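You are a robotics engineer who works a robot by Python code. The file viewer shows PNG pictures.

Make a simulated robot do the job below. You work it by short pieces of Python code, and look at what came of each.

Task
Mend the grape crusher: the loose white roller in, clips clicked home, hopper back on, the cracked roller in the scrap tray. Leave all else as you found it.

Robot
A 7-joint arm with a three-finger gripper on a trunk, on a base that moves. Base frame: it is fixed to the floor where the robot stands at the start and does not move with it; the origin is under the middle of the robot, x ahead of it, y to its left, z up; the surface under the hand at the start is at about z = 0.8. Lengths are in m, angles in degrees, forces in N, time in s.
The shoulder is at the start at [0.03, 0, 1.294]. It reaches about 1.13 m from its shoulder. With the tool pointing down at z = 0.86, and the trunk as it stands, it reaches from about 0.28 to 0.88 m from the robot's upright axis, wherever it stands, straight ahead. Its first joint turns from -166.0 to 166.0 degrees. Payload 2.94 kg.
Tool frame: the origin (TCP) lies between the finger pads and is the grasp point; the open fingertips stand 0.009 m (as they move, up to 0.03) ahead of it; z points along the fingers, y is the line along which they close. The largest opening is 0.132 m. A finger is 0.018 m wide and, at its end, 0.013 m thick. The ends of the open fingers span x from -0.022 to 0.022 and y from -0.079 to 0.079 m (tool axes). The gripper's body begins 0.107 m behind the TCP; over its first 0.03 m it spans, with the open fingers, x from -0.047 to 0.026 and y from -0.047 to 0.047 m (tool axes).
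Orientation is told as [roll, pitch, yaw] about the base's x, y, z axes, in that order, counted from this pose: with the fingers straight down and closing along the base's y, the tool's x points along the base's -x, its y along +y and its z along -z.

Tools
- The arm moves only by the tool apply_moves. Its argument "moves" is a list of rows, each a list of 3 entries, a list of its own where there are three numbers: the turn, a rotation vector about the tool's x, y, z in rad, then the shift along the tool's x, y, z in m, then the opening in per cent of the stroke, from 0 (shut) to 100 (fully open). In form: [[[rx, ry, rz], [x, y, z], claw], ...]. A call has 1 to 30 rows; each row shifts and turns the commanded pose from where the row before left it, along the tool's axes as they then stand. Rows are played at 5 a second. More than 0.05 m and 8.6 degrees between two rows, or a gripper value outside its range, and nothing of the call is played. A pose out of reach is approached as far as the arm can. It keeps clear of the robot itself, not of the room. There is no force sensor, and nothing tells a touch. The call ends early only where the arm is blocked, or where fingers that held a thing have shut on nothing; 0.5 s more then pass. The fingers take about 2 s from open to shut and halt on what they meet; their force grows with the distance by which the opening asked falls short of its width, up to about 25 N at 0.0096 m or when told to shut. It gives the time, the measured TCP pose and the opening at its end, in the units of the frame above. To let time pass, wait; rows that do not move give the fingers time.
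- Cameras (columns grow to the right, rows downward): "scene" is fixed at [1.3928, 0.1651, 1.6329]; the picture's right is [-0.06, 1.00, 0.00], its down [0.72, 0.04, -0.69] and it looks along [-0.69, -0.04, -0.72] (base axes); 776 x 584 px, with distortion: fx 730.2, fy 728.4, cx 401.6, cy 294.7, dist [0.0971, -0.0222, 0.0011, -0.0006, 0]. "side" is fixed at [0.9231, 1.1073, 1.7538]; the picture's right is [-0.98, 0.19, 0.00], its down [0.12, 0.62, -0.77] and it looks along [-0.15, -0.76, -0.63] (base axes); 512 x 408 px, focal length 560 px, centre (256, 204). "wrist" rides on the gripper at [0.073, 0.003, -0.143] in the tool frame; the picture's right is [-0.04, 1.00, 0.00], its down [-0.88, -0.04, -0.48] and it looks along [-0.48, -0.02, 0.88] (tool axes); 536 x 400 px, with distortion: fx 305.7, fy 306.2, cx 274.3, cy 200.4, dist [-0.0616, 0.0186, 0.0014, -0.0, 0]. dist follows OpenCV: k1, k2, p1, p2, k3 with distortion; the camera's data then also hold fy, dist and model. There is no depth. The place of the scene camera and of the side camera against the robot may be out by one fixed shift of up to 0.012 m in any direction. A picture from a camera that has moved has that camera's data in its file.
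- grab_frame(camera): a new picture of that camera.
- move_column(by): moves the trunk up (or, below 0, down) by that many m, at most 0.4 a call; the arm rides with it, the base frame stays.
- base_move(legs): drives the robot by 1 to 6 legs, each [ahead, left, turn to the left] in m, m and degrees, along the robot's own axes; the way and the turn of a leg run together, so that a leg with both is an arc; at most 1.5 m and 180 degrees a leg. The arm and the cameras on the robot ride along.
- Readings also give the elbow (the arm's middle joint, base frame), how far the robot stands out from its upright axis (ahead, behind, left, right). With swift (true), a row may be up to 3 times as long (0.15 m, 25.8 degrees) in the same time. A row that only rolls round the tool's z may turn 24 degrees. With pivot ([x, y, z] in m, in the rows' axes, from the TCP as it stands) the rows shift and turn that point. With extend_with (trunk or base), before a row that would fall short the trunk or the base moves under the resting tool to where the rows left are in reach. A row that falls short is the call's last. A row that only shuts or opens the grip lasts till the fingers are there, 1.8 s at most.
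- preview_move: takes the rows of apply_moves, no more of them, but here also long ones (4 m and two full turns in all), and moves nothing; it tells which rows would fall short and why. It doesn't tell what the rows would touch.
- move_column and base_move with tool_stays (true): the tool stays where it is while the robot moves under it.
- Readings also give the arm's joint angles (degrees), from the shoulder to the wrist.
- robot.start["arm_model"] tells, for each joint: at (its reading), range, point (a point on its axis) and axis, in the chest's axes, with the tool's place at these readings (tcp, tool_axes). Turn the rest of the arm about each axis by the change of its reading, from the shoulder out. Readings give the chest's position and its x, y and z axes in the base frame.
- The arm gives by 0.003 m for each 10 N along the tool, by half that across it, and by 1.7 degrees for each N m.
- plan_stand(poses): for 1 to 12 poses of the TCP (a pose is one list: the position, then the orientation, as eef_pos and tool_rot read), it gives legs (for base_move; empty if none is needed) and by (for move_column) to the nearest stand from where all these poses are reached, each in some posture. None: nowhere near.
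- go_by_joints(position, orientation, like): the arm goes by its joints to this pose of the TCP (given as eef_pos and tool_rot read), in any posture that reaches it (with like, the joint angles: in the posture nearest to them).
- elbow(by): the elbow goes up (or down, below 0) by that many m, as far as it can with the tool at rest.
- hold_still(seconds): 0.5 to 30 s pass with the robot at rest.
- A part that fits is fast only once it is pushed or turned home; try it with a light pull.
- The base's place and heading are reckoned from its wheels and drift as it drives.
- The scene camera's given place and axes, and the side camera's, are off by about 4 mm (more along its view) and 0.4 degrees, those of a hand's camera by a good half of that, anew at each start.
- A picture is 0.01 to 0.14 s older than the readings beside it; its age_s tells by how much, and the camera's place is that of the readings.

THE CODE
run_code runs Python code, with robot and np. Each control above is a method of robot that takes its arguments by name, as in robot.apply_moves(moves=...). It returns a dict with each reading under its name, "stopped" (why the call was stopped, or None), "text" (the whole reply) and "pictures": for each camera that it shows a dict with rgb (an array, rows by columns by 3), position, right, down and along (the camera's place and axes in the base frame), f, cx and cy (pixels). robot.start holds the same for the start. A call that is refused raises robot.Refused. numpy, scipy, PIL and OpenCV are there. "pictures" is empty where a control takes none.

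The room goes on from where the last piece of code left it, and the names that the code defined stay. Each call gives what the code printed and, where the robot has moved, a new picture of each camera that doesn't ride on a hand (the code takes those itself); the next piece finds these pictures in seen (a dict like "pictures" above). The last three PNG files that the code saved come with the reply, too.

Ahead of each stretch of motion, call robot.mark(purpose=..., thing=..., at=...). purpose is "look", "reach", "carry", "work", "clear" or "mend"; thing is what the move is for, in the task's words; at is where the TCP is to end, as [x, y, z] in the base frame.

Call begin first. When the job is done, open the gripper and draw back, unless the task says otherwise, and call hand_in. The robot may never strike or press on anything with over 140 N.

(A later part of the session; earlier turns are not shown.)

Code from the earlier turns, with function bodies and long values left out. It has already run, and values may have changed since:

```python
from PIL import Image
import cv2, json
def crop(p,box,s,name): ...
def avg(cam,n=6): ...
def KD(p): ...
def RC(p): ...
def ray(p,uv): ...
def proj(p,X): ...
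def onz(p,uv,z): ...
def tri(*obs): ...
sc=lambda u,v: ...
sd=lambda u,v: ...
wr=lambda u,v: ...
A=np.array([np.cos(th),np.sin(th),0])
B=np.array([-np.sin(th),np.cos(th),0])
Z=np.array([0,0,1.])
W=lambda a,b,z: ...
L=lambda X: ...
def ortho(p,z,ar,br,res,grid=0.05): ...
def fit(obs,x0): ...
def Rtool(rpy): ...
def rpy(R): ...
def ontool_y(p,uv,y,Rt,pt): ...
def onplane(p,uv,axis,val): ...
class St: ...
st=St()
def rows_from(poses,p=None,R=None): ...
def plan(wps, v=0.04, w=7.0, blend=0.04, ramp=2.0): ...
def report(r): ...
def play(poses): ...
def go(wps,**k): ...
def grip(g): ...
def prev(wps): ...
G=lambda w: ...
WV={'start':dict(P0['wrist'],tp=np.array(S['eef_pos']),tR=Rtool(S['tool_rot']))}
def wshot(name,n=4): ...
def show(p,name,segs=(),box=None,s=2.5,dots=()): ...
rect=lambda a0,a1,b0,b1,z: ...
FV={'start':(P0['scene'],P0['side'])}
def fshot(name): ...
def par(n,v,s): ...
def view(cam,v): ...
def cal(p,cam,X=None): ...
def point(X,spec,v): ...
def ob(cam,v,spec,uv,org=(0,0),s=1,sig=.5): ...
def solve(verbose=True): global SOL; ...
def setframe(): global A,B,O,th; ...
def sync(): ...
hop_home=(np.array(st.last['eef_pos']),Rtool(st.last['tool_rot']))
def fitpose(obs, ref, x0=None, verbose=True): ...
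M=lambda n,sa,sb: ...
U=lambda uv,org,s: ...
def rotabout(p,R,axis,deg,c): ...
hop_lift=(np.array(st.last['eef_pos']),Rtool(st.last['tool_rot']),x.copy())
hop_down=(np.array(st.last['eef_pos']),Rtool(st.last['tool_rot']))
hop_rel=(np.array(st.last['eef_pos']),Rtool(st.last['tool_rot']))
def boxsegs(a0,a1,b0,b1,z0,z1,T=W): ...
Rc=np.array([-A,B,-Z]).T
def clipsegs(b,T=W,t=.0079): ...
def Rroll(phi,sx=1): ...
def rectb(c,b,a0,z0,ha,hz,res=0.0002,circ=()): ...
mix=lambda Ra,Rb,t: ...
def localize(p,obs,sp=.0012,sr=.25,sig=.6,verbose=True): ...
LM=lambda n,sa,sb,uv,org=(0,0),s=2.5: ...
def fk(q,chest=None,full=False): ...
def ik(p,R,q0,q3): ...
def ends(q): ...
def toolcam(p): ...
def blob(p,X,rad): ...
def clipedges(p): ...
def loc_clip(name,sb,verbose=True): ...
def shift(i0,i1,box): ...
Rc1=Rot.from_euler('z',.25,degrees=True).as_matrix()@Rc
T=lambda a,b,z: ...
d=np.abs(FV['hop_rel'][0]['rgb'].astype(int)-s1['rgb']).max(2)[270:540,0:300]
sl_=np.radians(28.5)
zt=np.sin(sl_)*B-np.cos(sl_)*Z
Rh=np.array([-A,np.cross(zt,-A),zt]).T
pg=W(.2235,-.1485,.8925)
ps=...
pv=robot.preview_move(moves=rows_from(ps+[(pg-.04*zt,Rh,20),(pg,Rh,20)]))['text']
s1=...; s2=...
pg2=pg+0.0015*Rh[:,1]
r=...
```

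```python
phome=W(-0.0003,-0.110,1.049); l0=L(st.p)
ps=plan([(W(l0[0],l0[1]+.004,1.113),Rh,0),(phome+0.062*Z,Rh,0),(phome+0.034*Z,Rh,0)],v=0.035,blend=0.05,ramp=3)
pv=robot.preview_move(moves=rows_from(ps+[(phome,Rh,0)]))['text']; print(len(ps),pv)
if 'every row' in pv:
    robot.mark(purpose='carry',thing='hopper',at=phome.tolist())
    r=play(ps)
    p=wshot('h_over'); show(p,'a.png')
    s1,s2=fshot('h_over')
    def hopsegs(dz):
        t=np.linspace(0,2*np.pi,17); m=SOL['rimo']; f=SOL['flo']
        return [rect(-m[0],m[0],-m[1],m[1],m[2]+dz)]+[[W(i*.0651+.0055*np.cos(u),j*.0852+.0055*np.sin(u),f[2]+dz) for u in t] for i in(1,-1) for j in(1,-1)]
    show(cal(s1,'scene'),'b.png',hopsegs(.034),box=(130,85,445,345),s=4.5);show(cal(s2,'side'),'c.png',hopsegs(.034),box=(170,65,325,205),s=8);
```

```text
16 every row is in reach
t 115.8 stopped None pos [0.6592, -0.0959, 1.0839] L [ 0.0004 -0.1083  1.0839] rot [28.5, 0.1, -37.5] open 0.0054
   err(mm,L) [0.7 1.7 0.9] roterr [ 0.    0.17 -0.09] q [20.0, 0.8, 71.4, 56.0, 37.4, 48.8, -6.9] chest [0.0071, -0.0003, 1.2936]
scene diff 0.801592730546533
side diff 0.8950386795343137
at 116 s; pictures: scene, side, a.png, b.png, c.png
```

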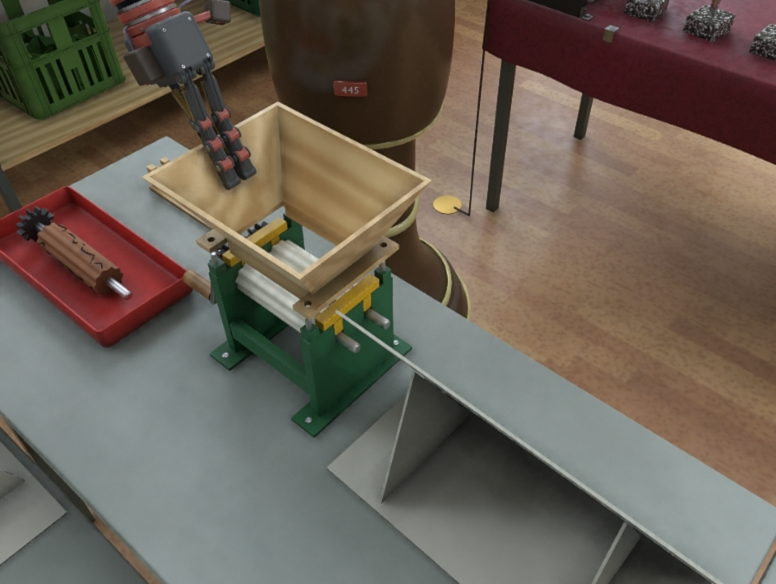

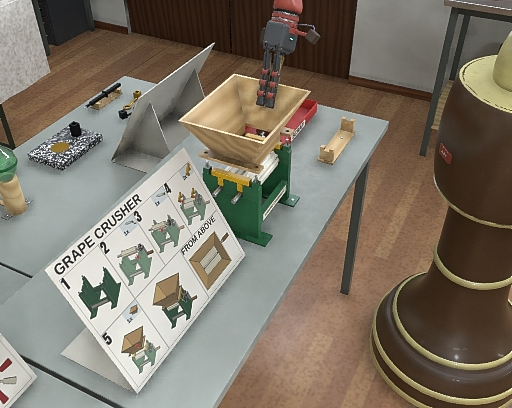

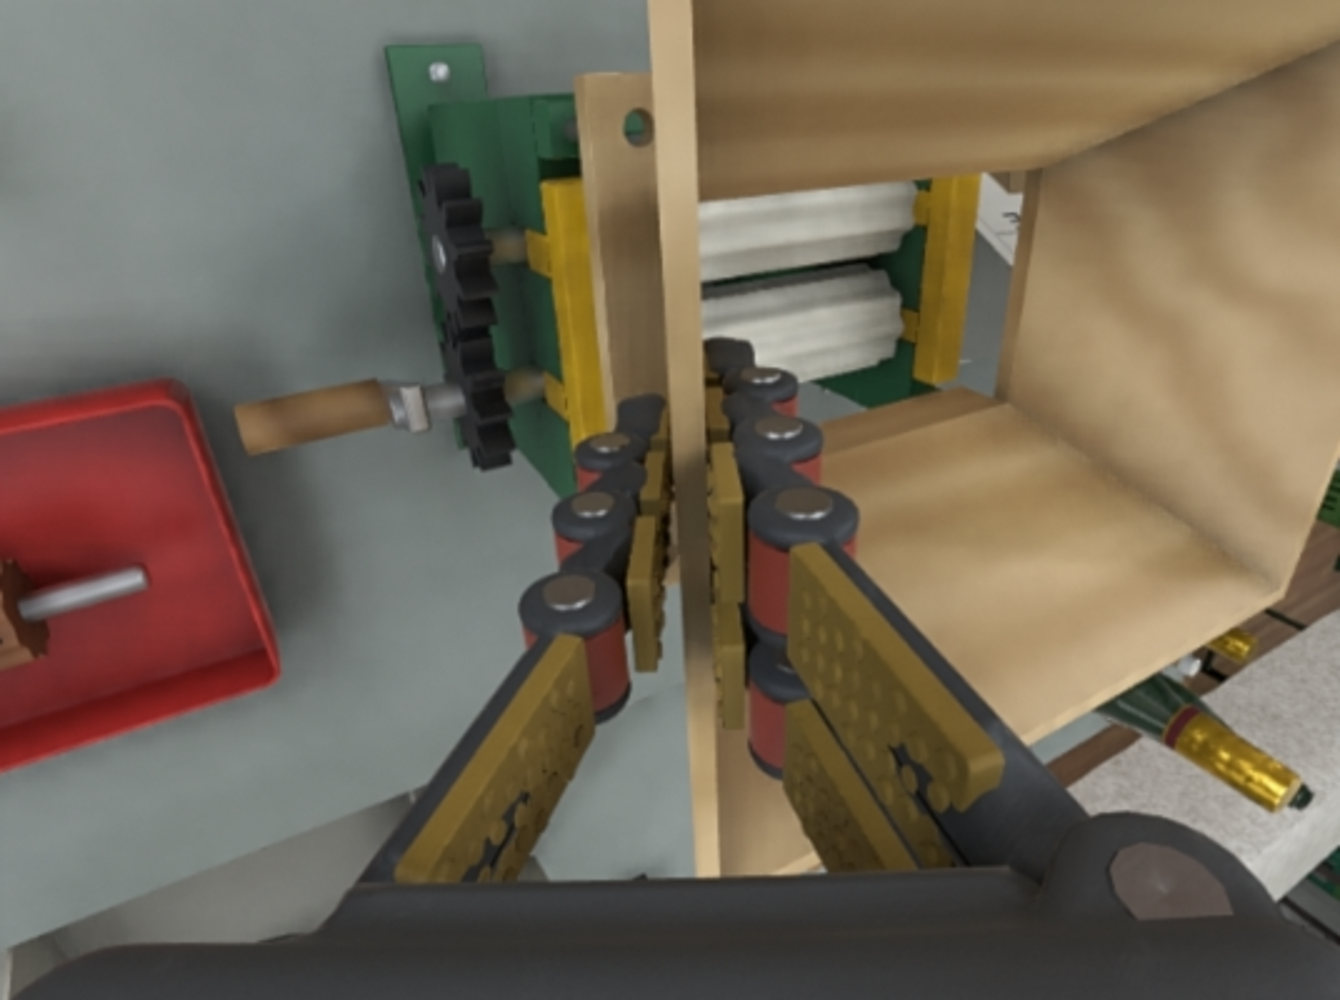

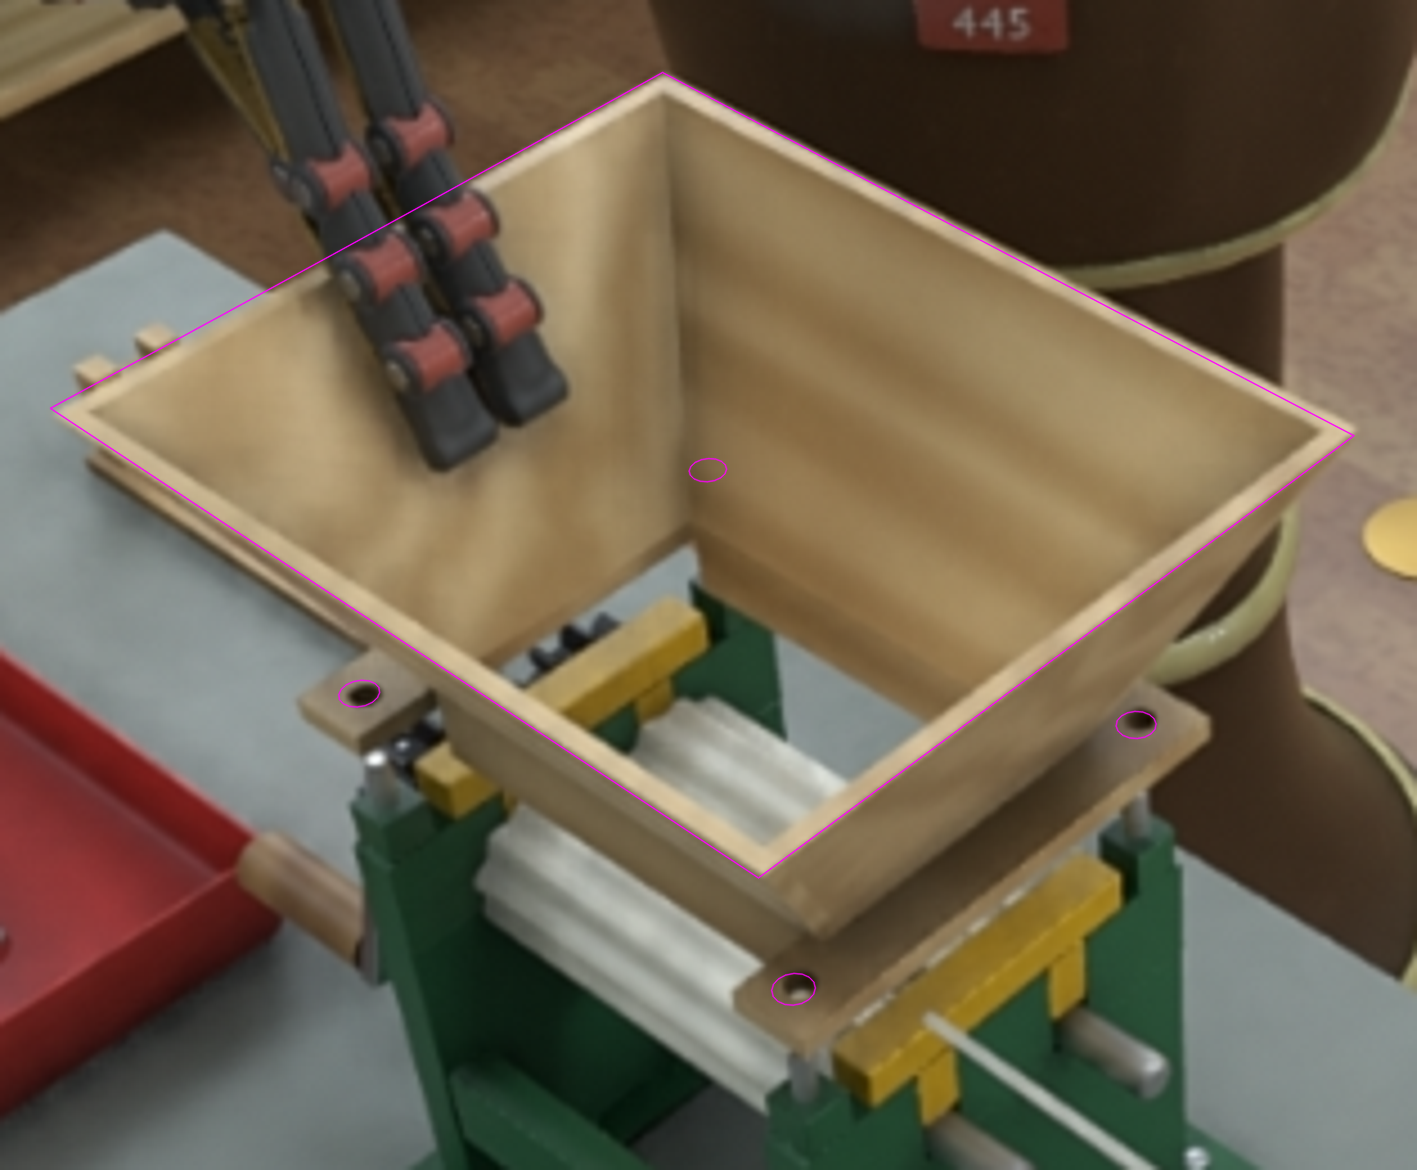

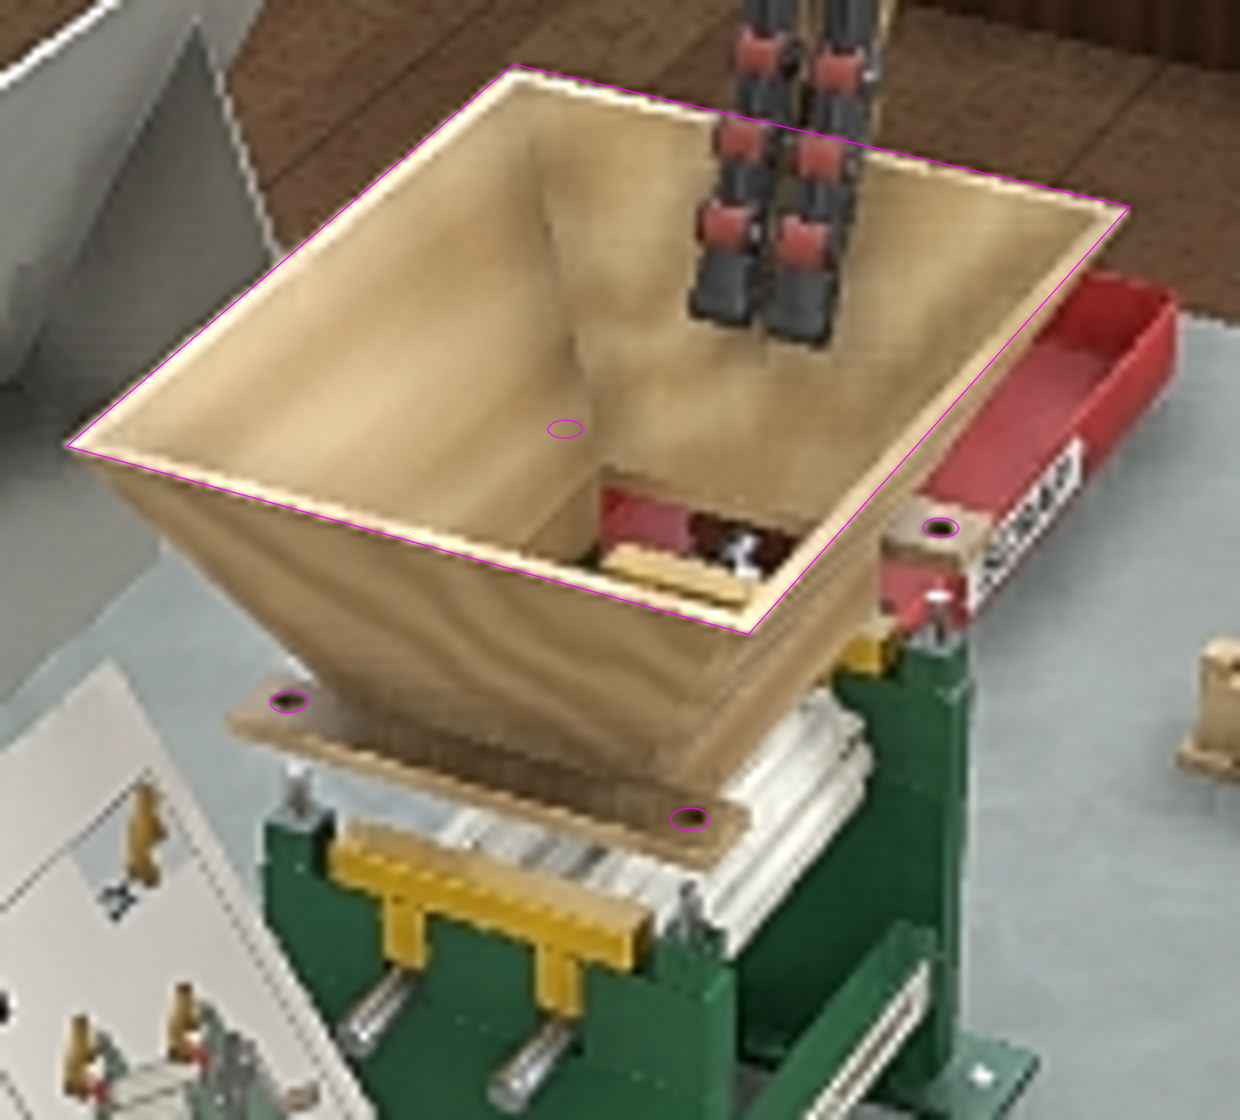

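```python
c1,c2=cal(s1,'scene'),cal(s2,'side')
HO=lambda i,j:np.array([i*.0651,j*.0852,SOL['flo'][2]])
obs=[(c1,m,U(uv,(130,85),4.5)) for m,uv in [(HO(1,-1),(363,695)),(HO(1,1),(797,987)),(HO(-1,1),(1138,721)),(M('rimo',-1,-1),(666,73)),(M('rimo',-1,1),(1358,429)),(M('rimo',1,1),(763,876)),(M('rimo',1,-1),(56,410))]]
obs+=[(c2,m,U(uv,(170,65),8)) for m,uv in [(HO(1,1),(288,701)),(HO(-1,1),(691,818)),(HO(-1,-1),(940,528)),(M('rimo',-1,-1),(1130,209)),(M('rimo',-1,1),(750,633)),(M('rimo',1,1),(67,445)),(M('rimo',1,-1),(513,67))]]
x=fitpose(obs,[0,0,.977])
```

```text
shift mm [-0.8  1.1 34.3] rot deg [0.29 0.09 0.06] res [ 0.2 -0.2  0.4  0.1  0.6  0.3 -0.3 -0.1 -0.2  0.4 -0.1 -0.3 -0.5 -0.1
  0.1  0.2 -0.1  0.2  0.1  0.2 -0.  -0.1 -0.  -0.1  0.   0.   0.1 -0.1]
at 116 s; pictures: none, as the robot has not moved
```

```python
p0=st.p+0.0011*A-0.0002*B
r=play([(p0-d*Z,Rh,0) for d in (.004,.010,.014)])
prev_=(c1,c2); obs0=obs; x0=x
def track(name,dz):
    n1,n2=fshot(name); n1,n2=cal(n1,'scene'),cal(n2,'side'); out=[]
    for c,m,uv in obs0:
        n=n1 if c is prev_[0] else n2
        g=uv+proj(c,W(*m)+(x0[2]+dz)*Z)[0]-proj(c,W(*m)+x0[2]*Z)[0]
        hs=4 if (m[2]<1 and n is n2) else 6
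        def patch(im,ctr,h):
            t=np.arange(-h*8,h*8+1)/8; X,Y=np.meshgrid(ctr[0]+t-.5,ctr[1]+t-.5); return cv2.remap(im['rgb'],X.astype(np.float32),Y.astype(np.float32),cv2.INTER_CUBIC)
        mm=cv2.matchTemplate(patch(n,g,hs+3),patch(c,uv,hs),cv2.TM_CCOEFF_NORMED); _,mx,_,lc=cv2.minMaxLoc(mm)
        if mx>.85: out.append((n,m,g+(np.array(lc)-24)/8))
    print(len(out)); return fitpose(out,[0,0,.977]),n1,n2
x,n1,n2=track('h_mouth',-.0145)
p=wshot('h_mouth')
show(n1,'b.png',hopsegs(x[2]),box=(130,85,445,345),s=4.5);show(n2,'c.png',hopsegs(x[2]),box=(170,65,325,205),s=8);
```

```text
t 117.2 stopped None pos [0.6593, -0.0969, 1.0692] L [ 0.0011 -0.109   1.0692] rot [28.5, 0.0, -37.6] open 0.0054
   err(mm,L) [0.3 1.2 0.2] roterr [-0.    0.03 -0.05] q [20.0, 1.6, 73.0, 54.6, 37.9, 48.0, -7.7] chest [0.0073, -0.0005, 1.2936]
scene diff 0.8012448218236595
side diff 0.896450865502451
13
shift mm [-0.2  0.6 19.3] rot deg [0.3  0.08 0.03] res [ 0.1 -0.2  0.4  0.2  0.7  0.3 -0.4 -0.1 -0.1  0.3 -0.3 -0.3 -0.5 -0.2
  0.2  0.2  0.2  0.3  0.1  0.2 -0.  -0.1 -0.1 -0.1 -0.1  0. ]
at 117 s; pictures: scene, side, b.png, c.png
```

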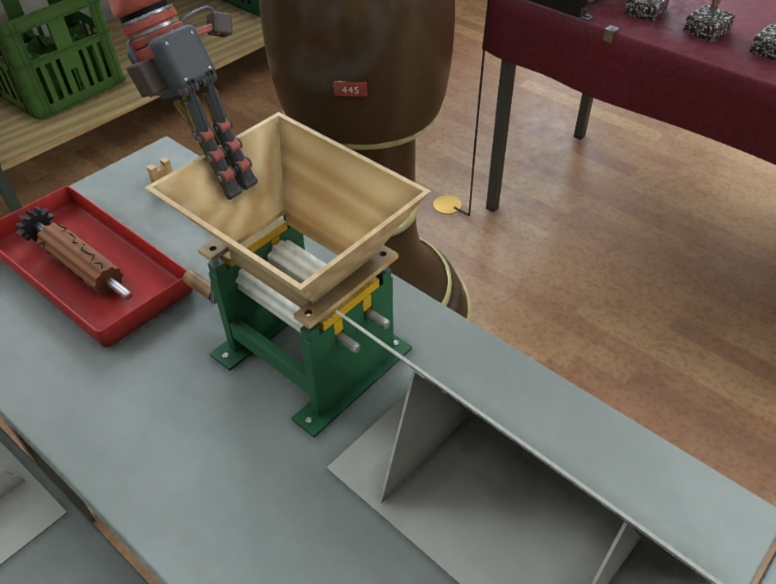

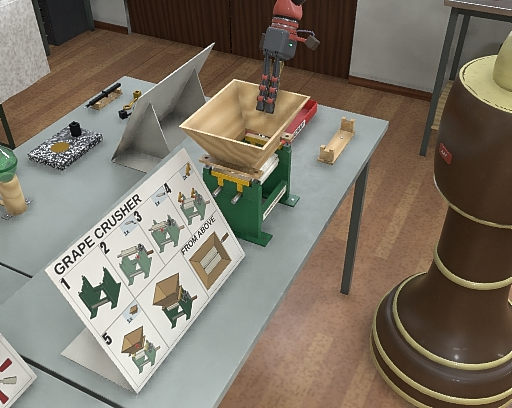

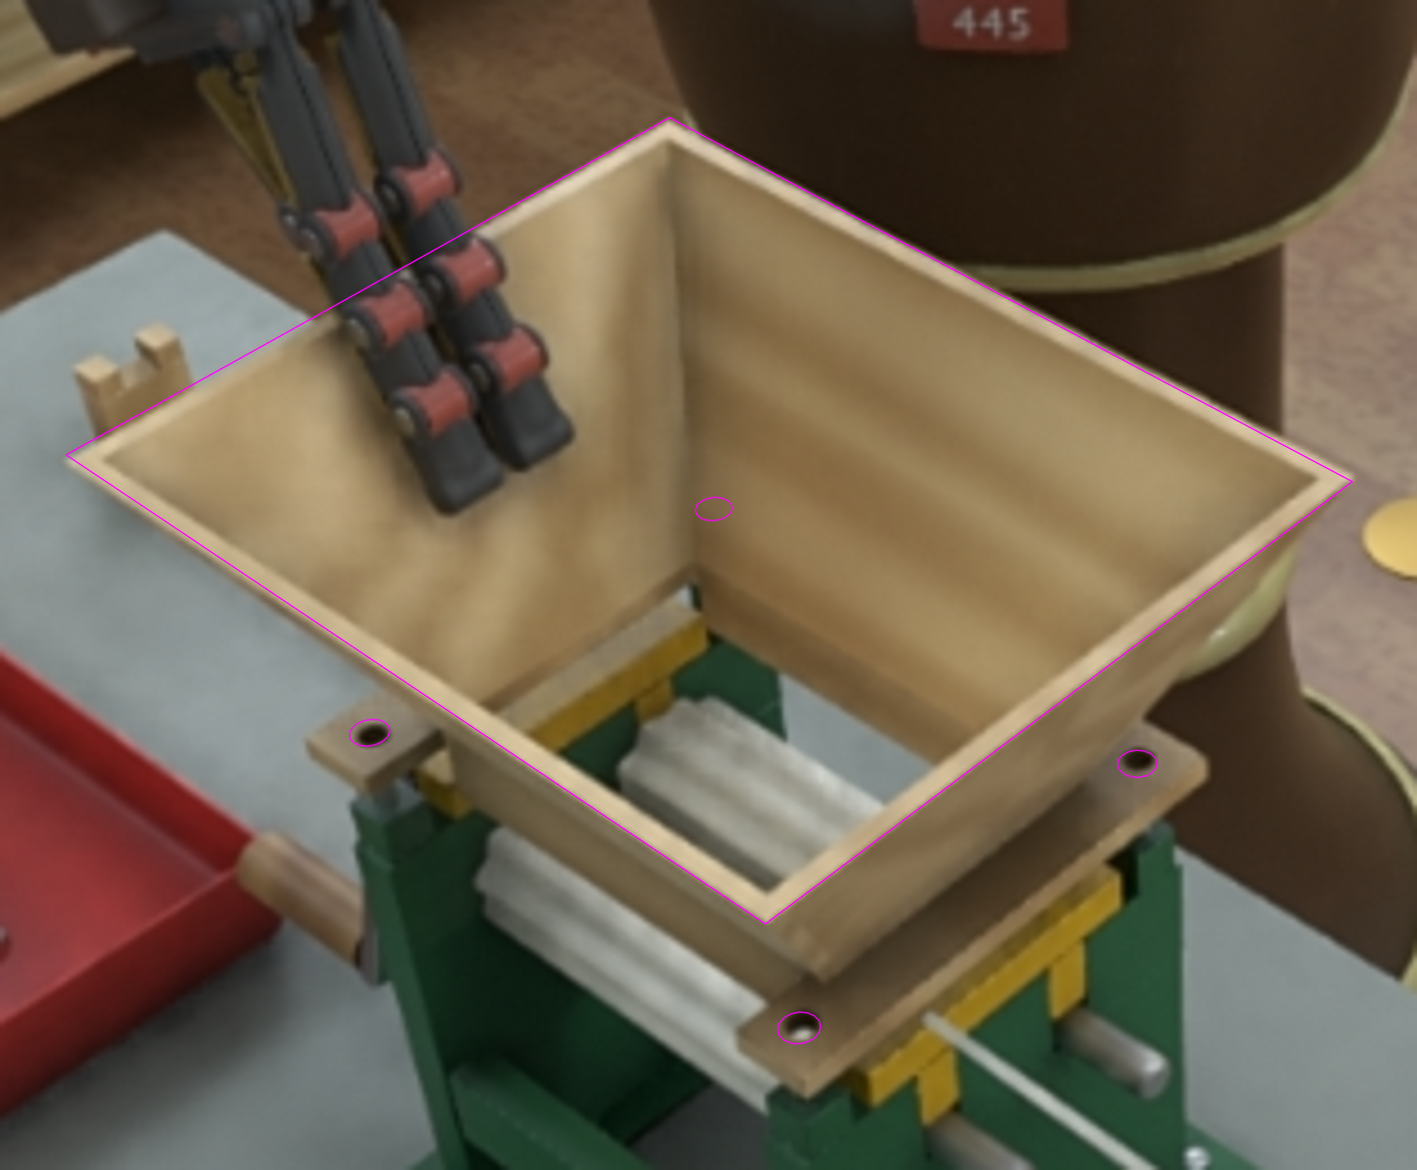

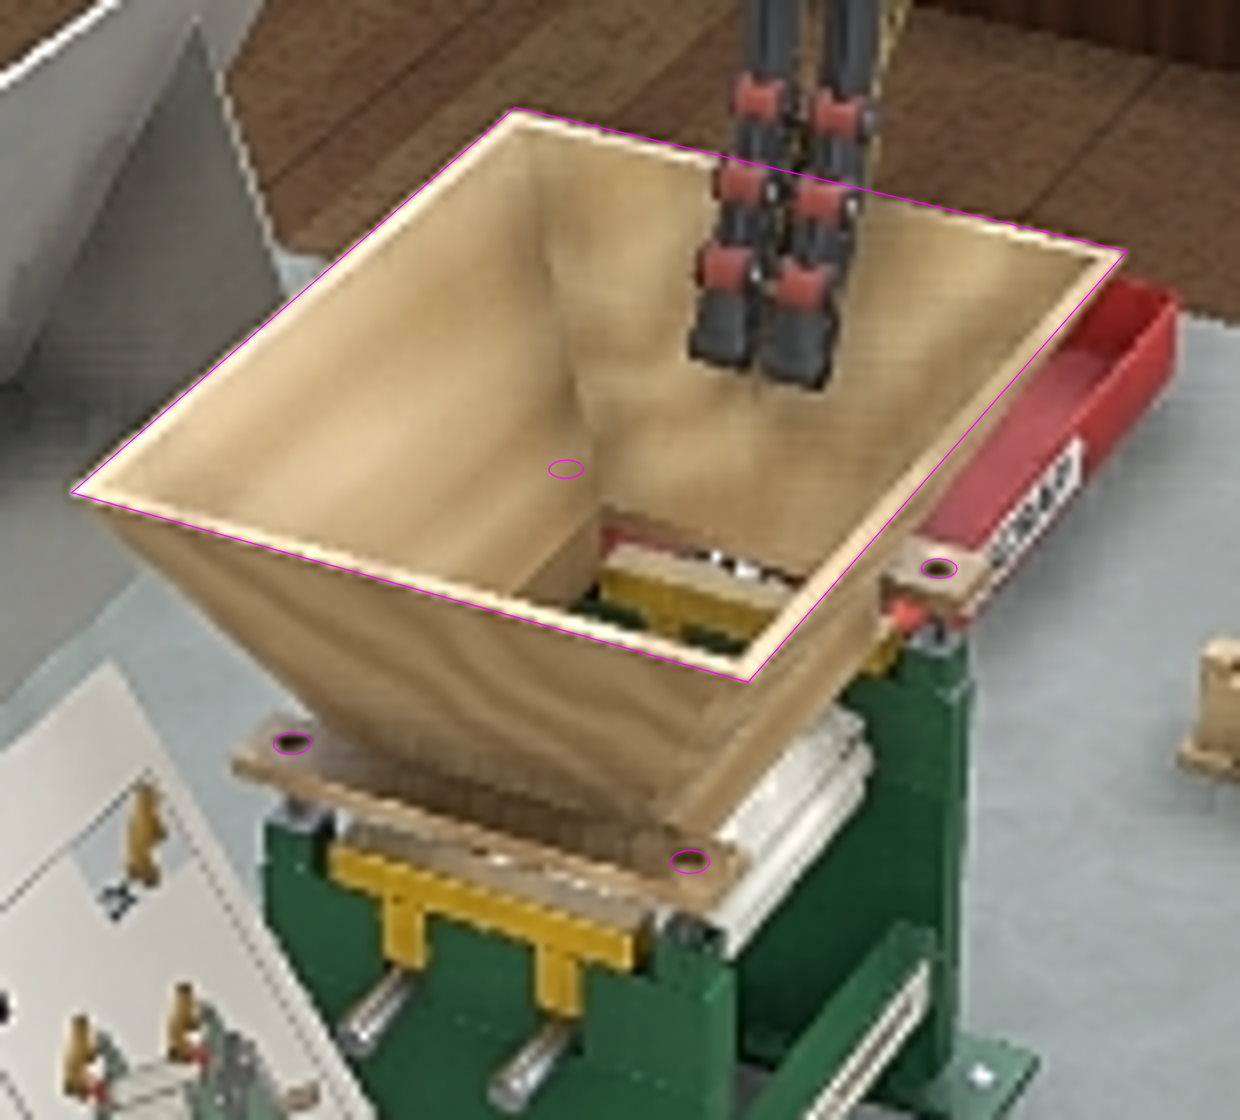

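```python
p0=st.p+0.0002*A-0.0003*B
r=play([(p0-d*Z,Rh,0) for d in (.002,.005,.009,.013,.017,.0195,.0205)])
p=wshot('h_down'); show(p,'a.png',s=2)
s1,s2=fshot('h_down')
Image.fromarray(np.hstack([show(FV[k][0],None,box=(190,225,410,345),s=3.6) for k in('start','h_down')])).save('b.png')
Image.fromarray(np.hstack([show(FV[k][1],None,box=(195,125,305,205),s=7) for k in('start','h_down')])).save('c.png')
```

```text
t 119.1 stopped None pos [0.6577, -0.0997, 1.0497] L [ 0.0015 -0.1122  1.0497] rot [28.6, 0.0, -37.5] open 0.0054
   err(mm,L) [ 0.5 -1.7  1.2] roterr [-0.1   0.08 -0.14] q [20.2, 3.1, 74.2, 53.2, 38.7, 47.1, -9.0] chest [0.0062, -0.0006, 1.2937]
scene diff 0.8026724979993409
side diff 0.8967333026960784
at 119 s; pictures: scene, side, a.png, b.png, c.png
```

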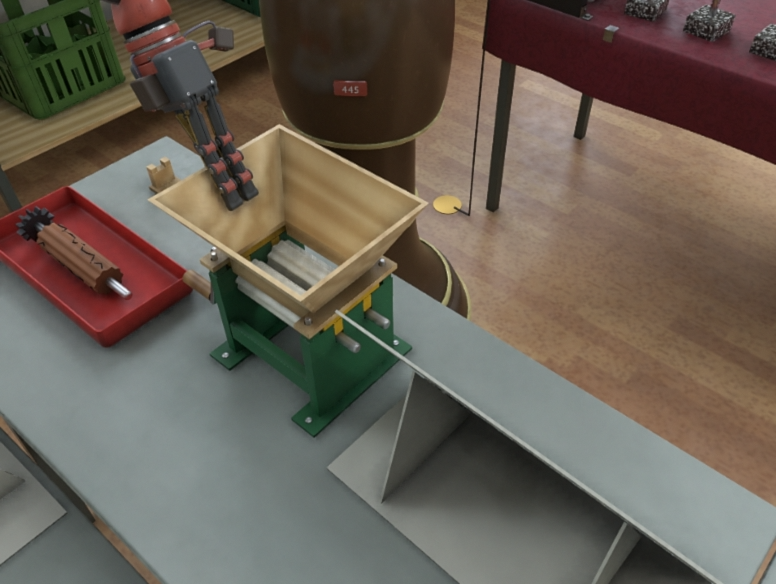

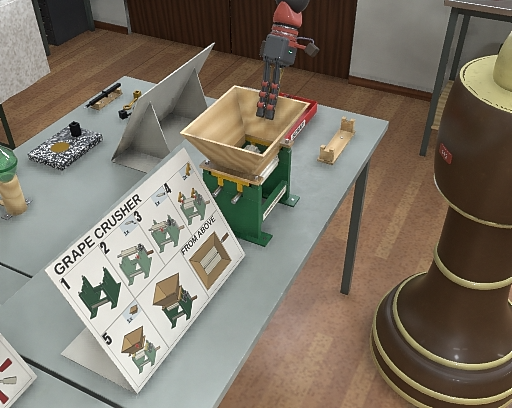

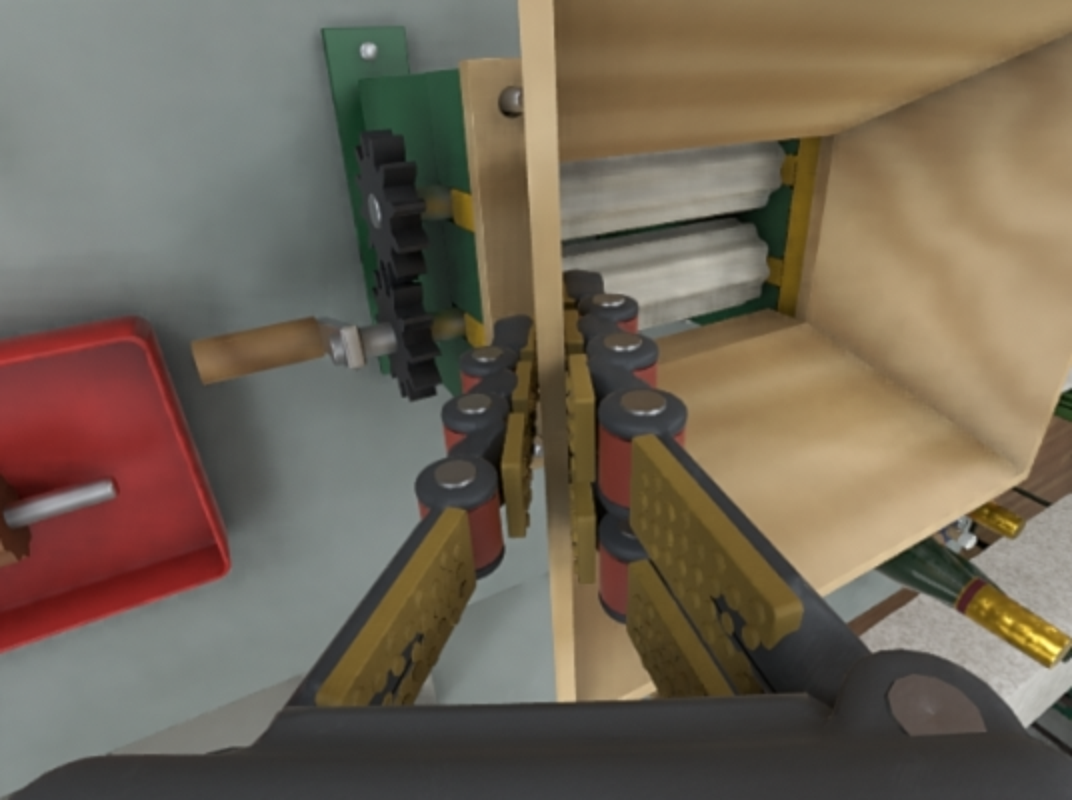

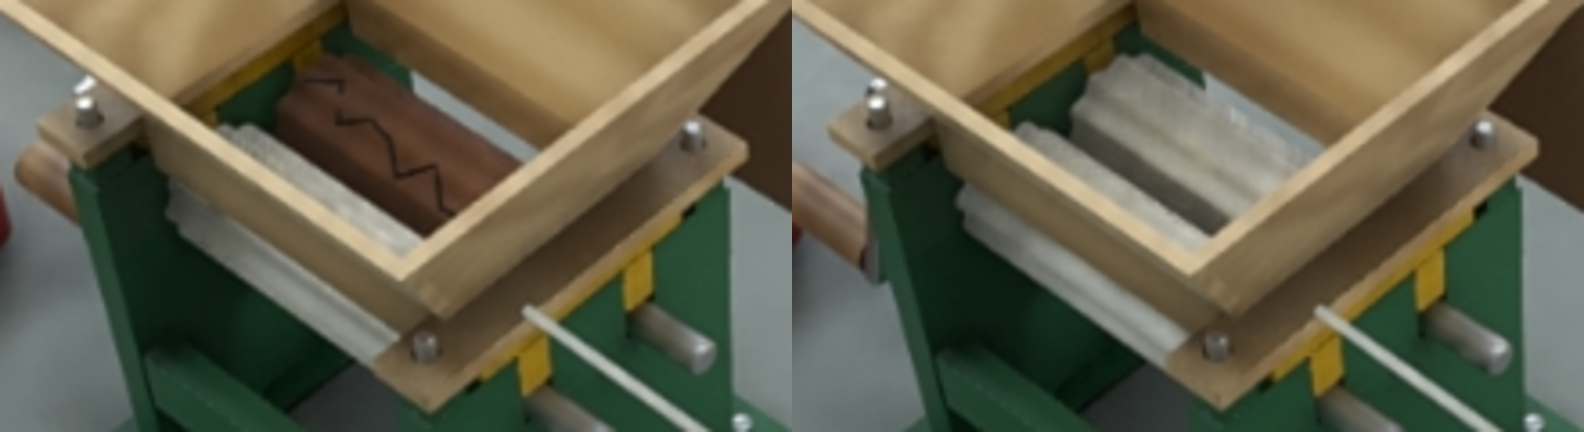

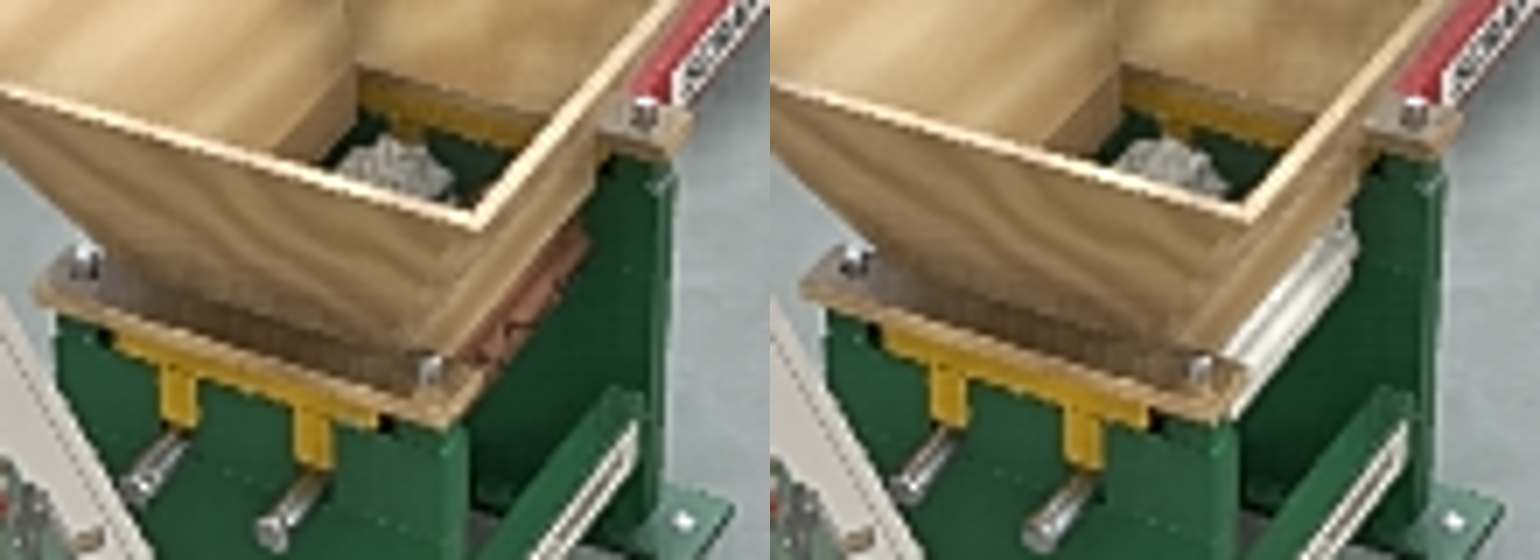

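```python
pe=st.p-0.19*zt-0.02*B
robot.mark(purpose='clear',thing='hopper',at=pe.tolist())
r=grip(G(.032))
ps=plan([(st.p-0.10*zt,Rh,G(.045)),(pe,Rh,100)],v=0.035,blend=0.02)
pv=robot.preview_move(moves=rows_from(ps))['text']; print(len(ps),pv)
if 'every row' in pv: r=play(ps)
p=wshot('end'); show(p,'a.png')
s1,s2=fshot('end')
Image.fromarray(np.vstack([np.hstack([show(FV[k][0],None,box=(190,225,410,345),s=3.5) for k in('start','end')]),np.hstack([show(FV[k][1],None,box=(195,125,305,205),s=7) for k in('start','end')])])).save('b.png')
d=np.abs(FV['start'][0]['rgb'].astype(int)-s1['rgb']).max(2)
Image.fromarray(np.clip(d*3,0,255).astype(np.uint8)).resize((1164,876)).save('c.png')
```

```text
t 120.3 stopped None pos [0.6576, -0.0973, 1.0498] L [-0.     -0.1104  1.0498] rot [28.6, 0.0, -37.6] open 0.0319
   err(mm,L) [-1.   0.1  1.3] roterr [-0.1   0.03 -0.05] q [20.1, 3.1, 74.2, 53.2, 38.6, 47.0, -8.8] chest [0.005, 0.0004, 1.2926]
8 every row is in reach
t 122.4 stopped None pos [0.5919, -0.1877, 1.2164] L [ 0.0032 -0.2221  1.2164] rot [28.6, 0.0, -37.4] open 0.1316
   err(mm,L) [ 2.2 -0.9  0.9] roterr [-0.1   0.13 -0.23] q [31.1, -9.7, 66.0, 60.6, 32.2, 63.5, -8.5] chest [0.0046, -0.0017, 1.292]
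scene diff 0.8017082097632161
side diff 0.8924169602736928
at 122 s; pictures: scene, side, a.png, b.png, c.png
```

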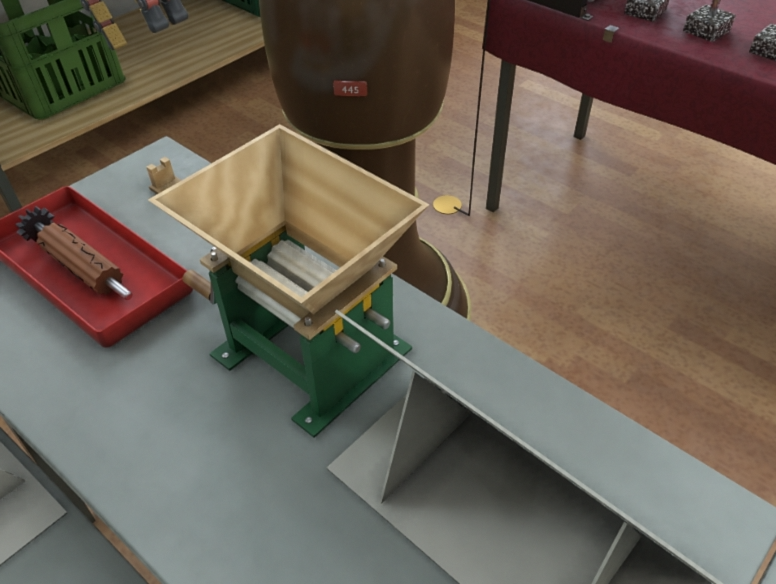

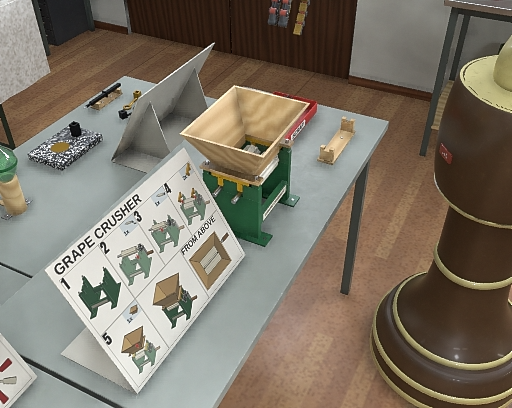

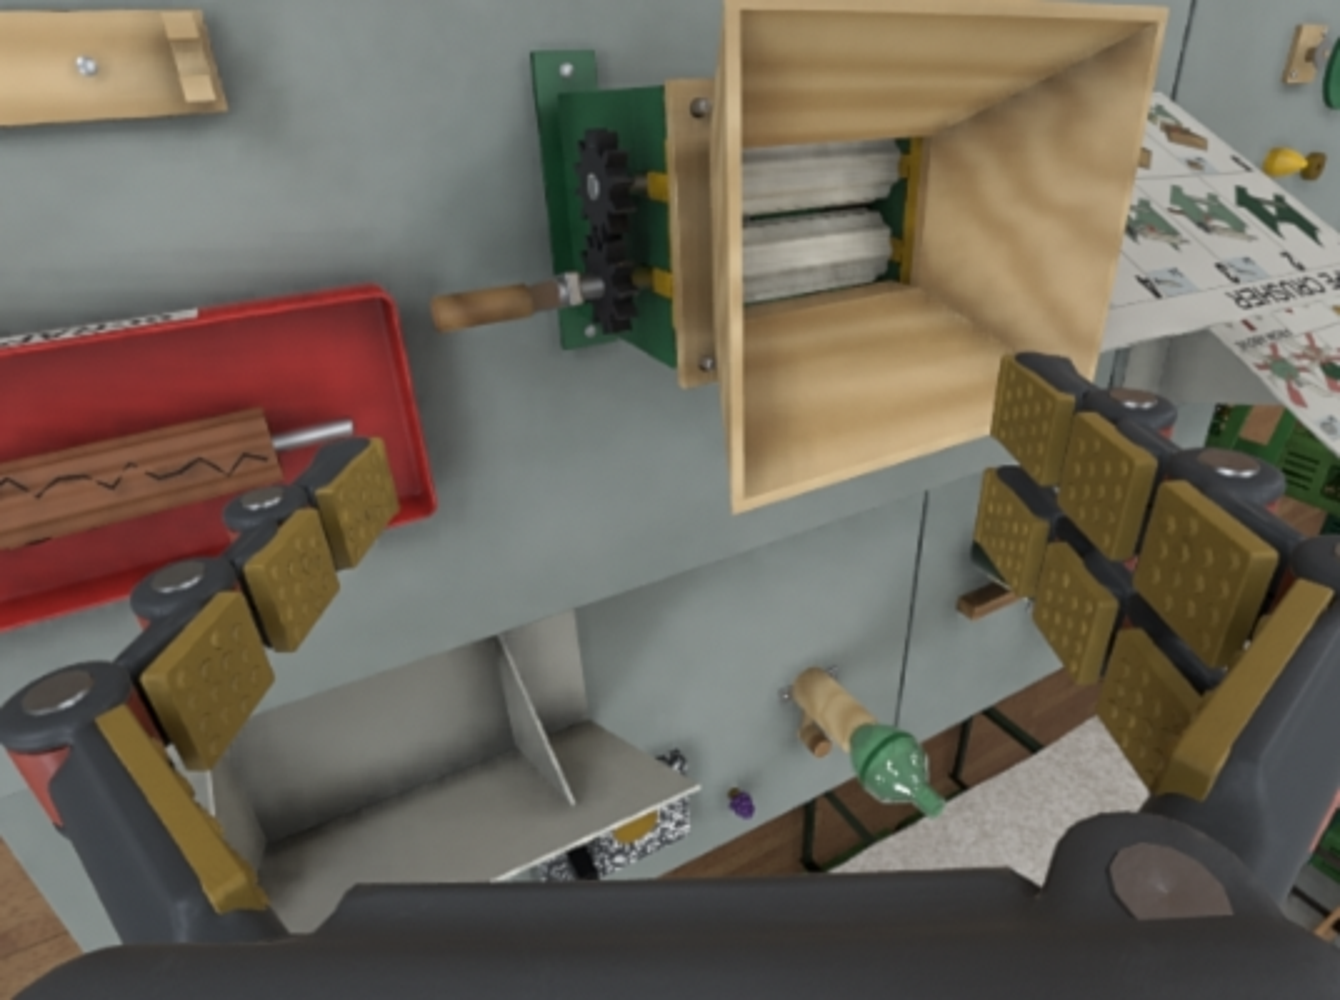

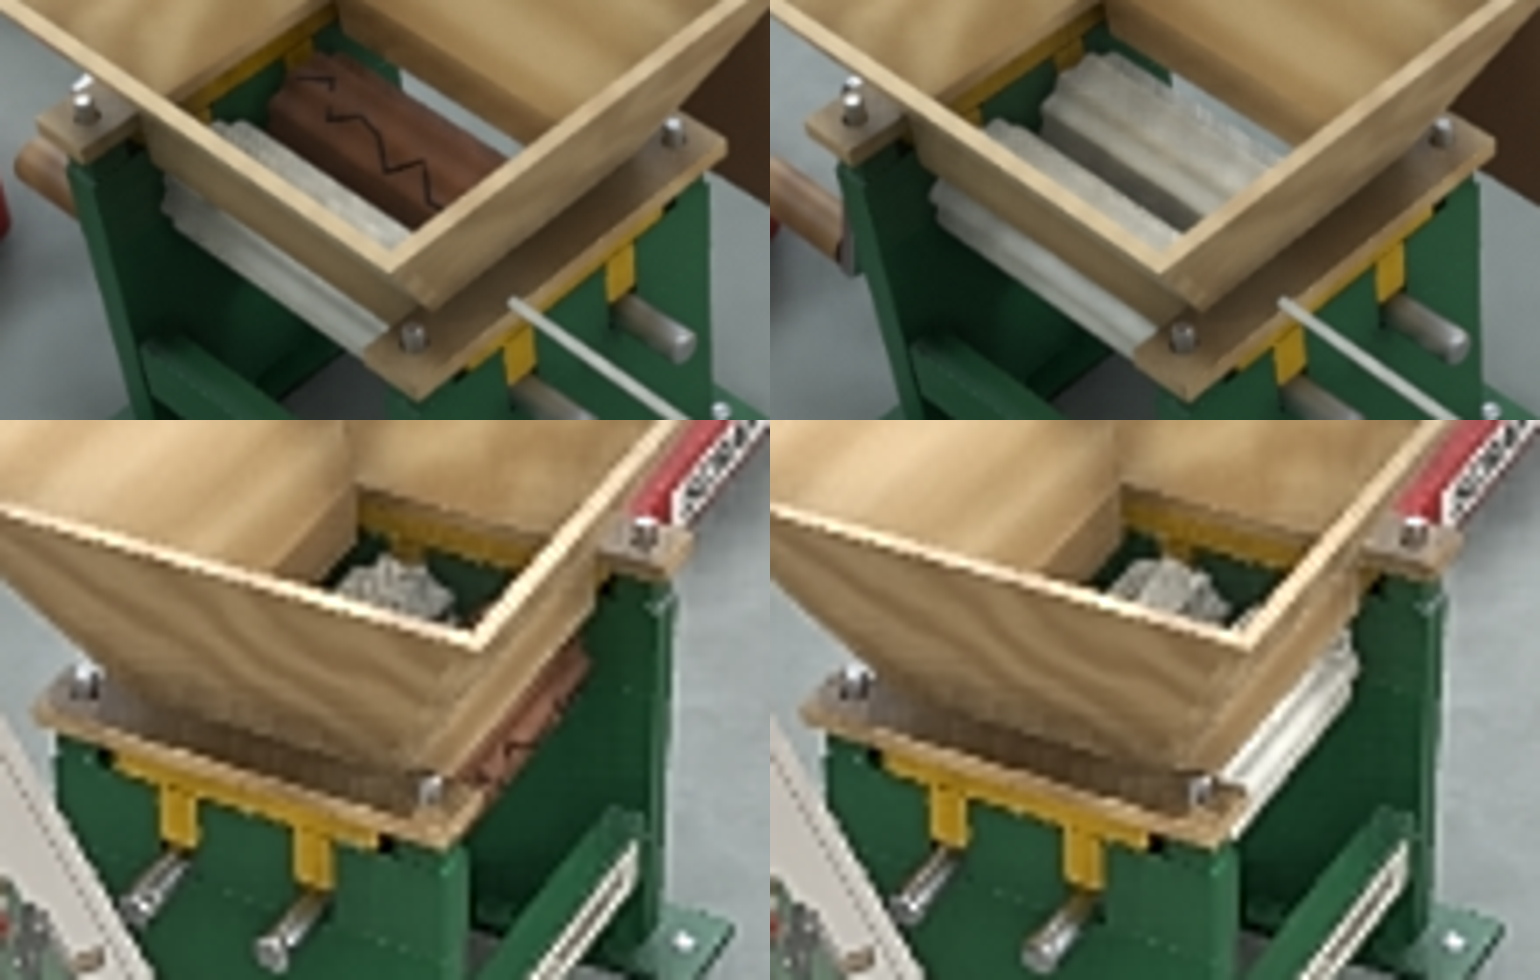

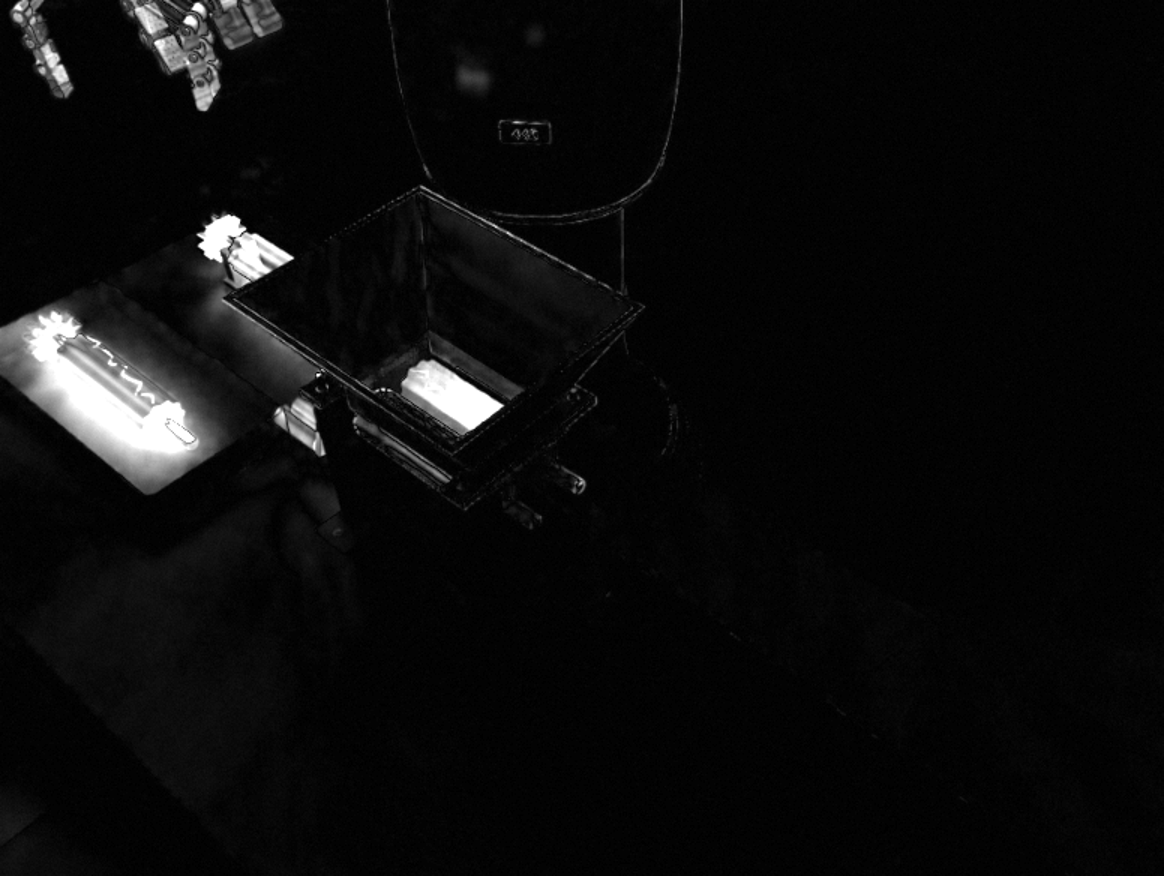

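Request:
hand_in()

```text
Handed in.
```

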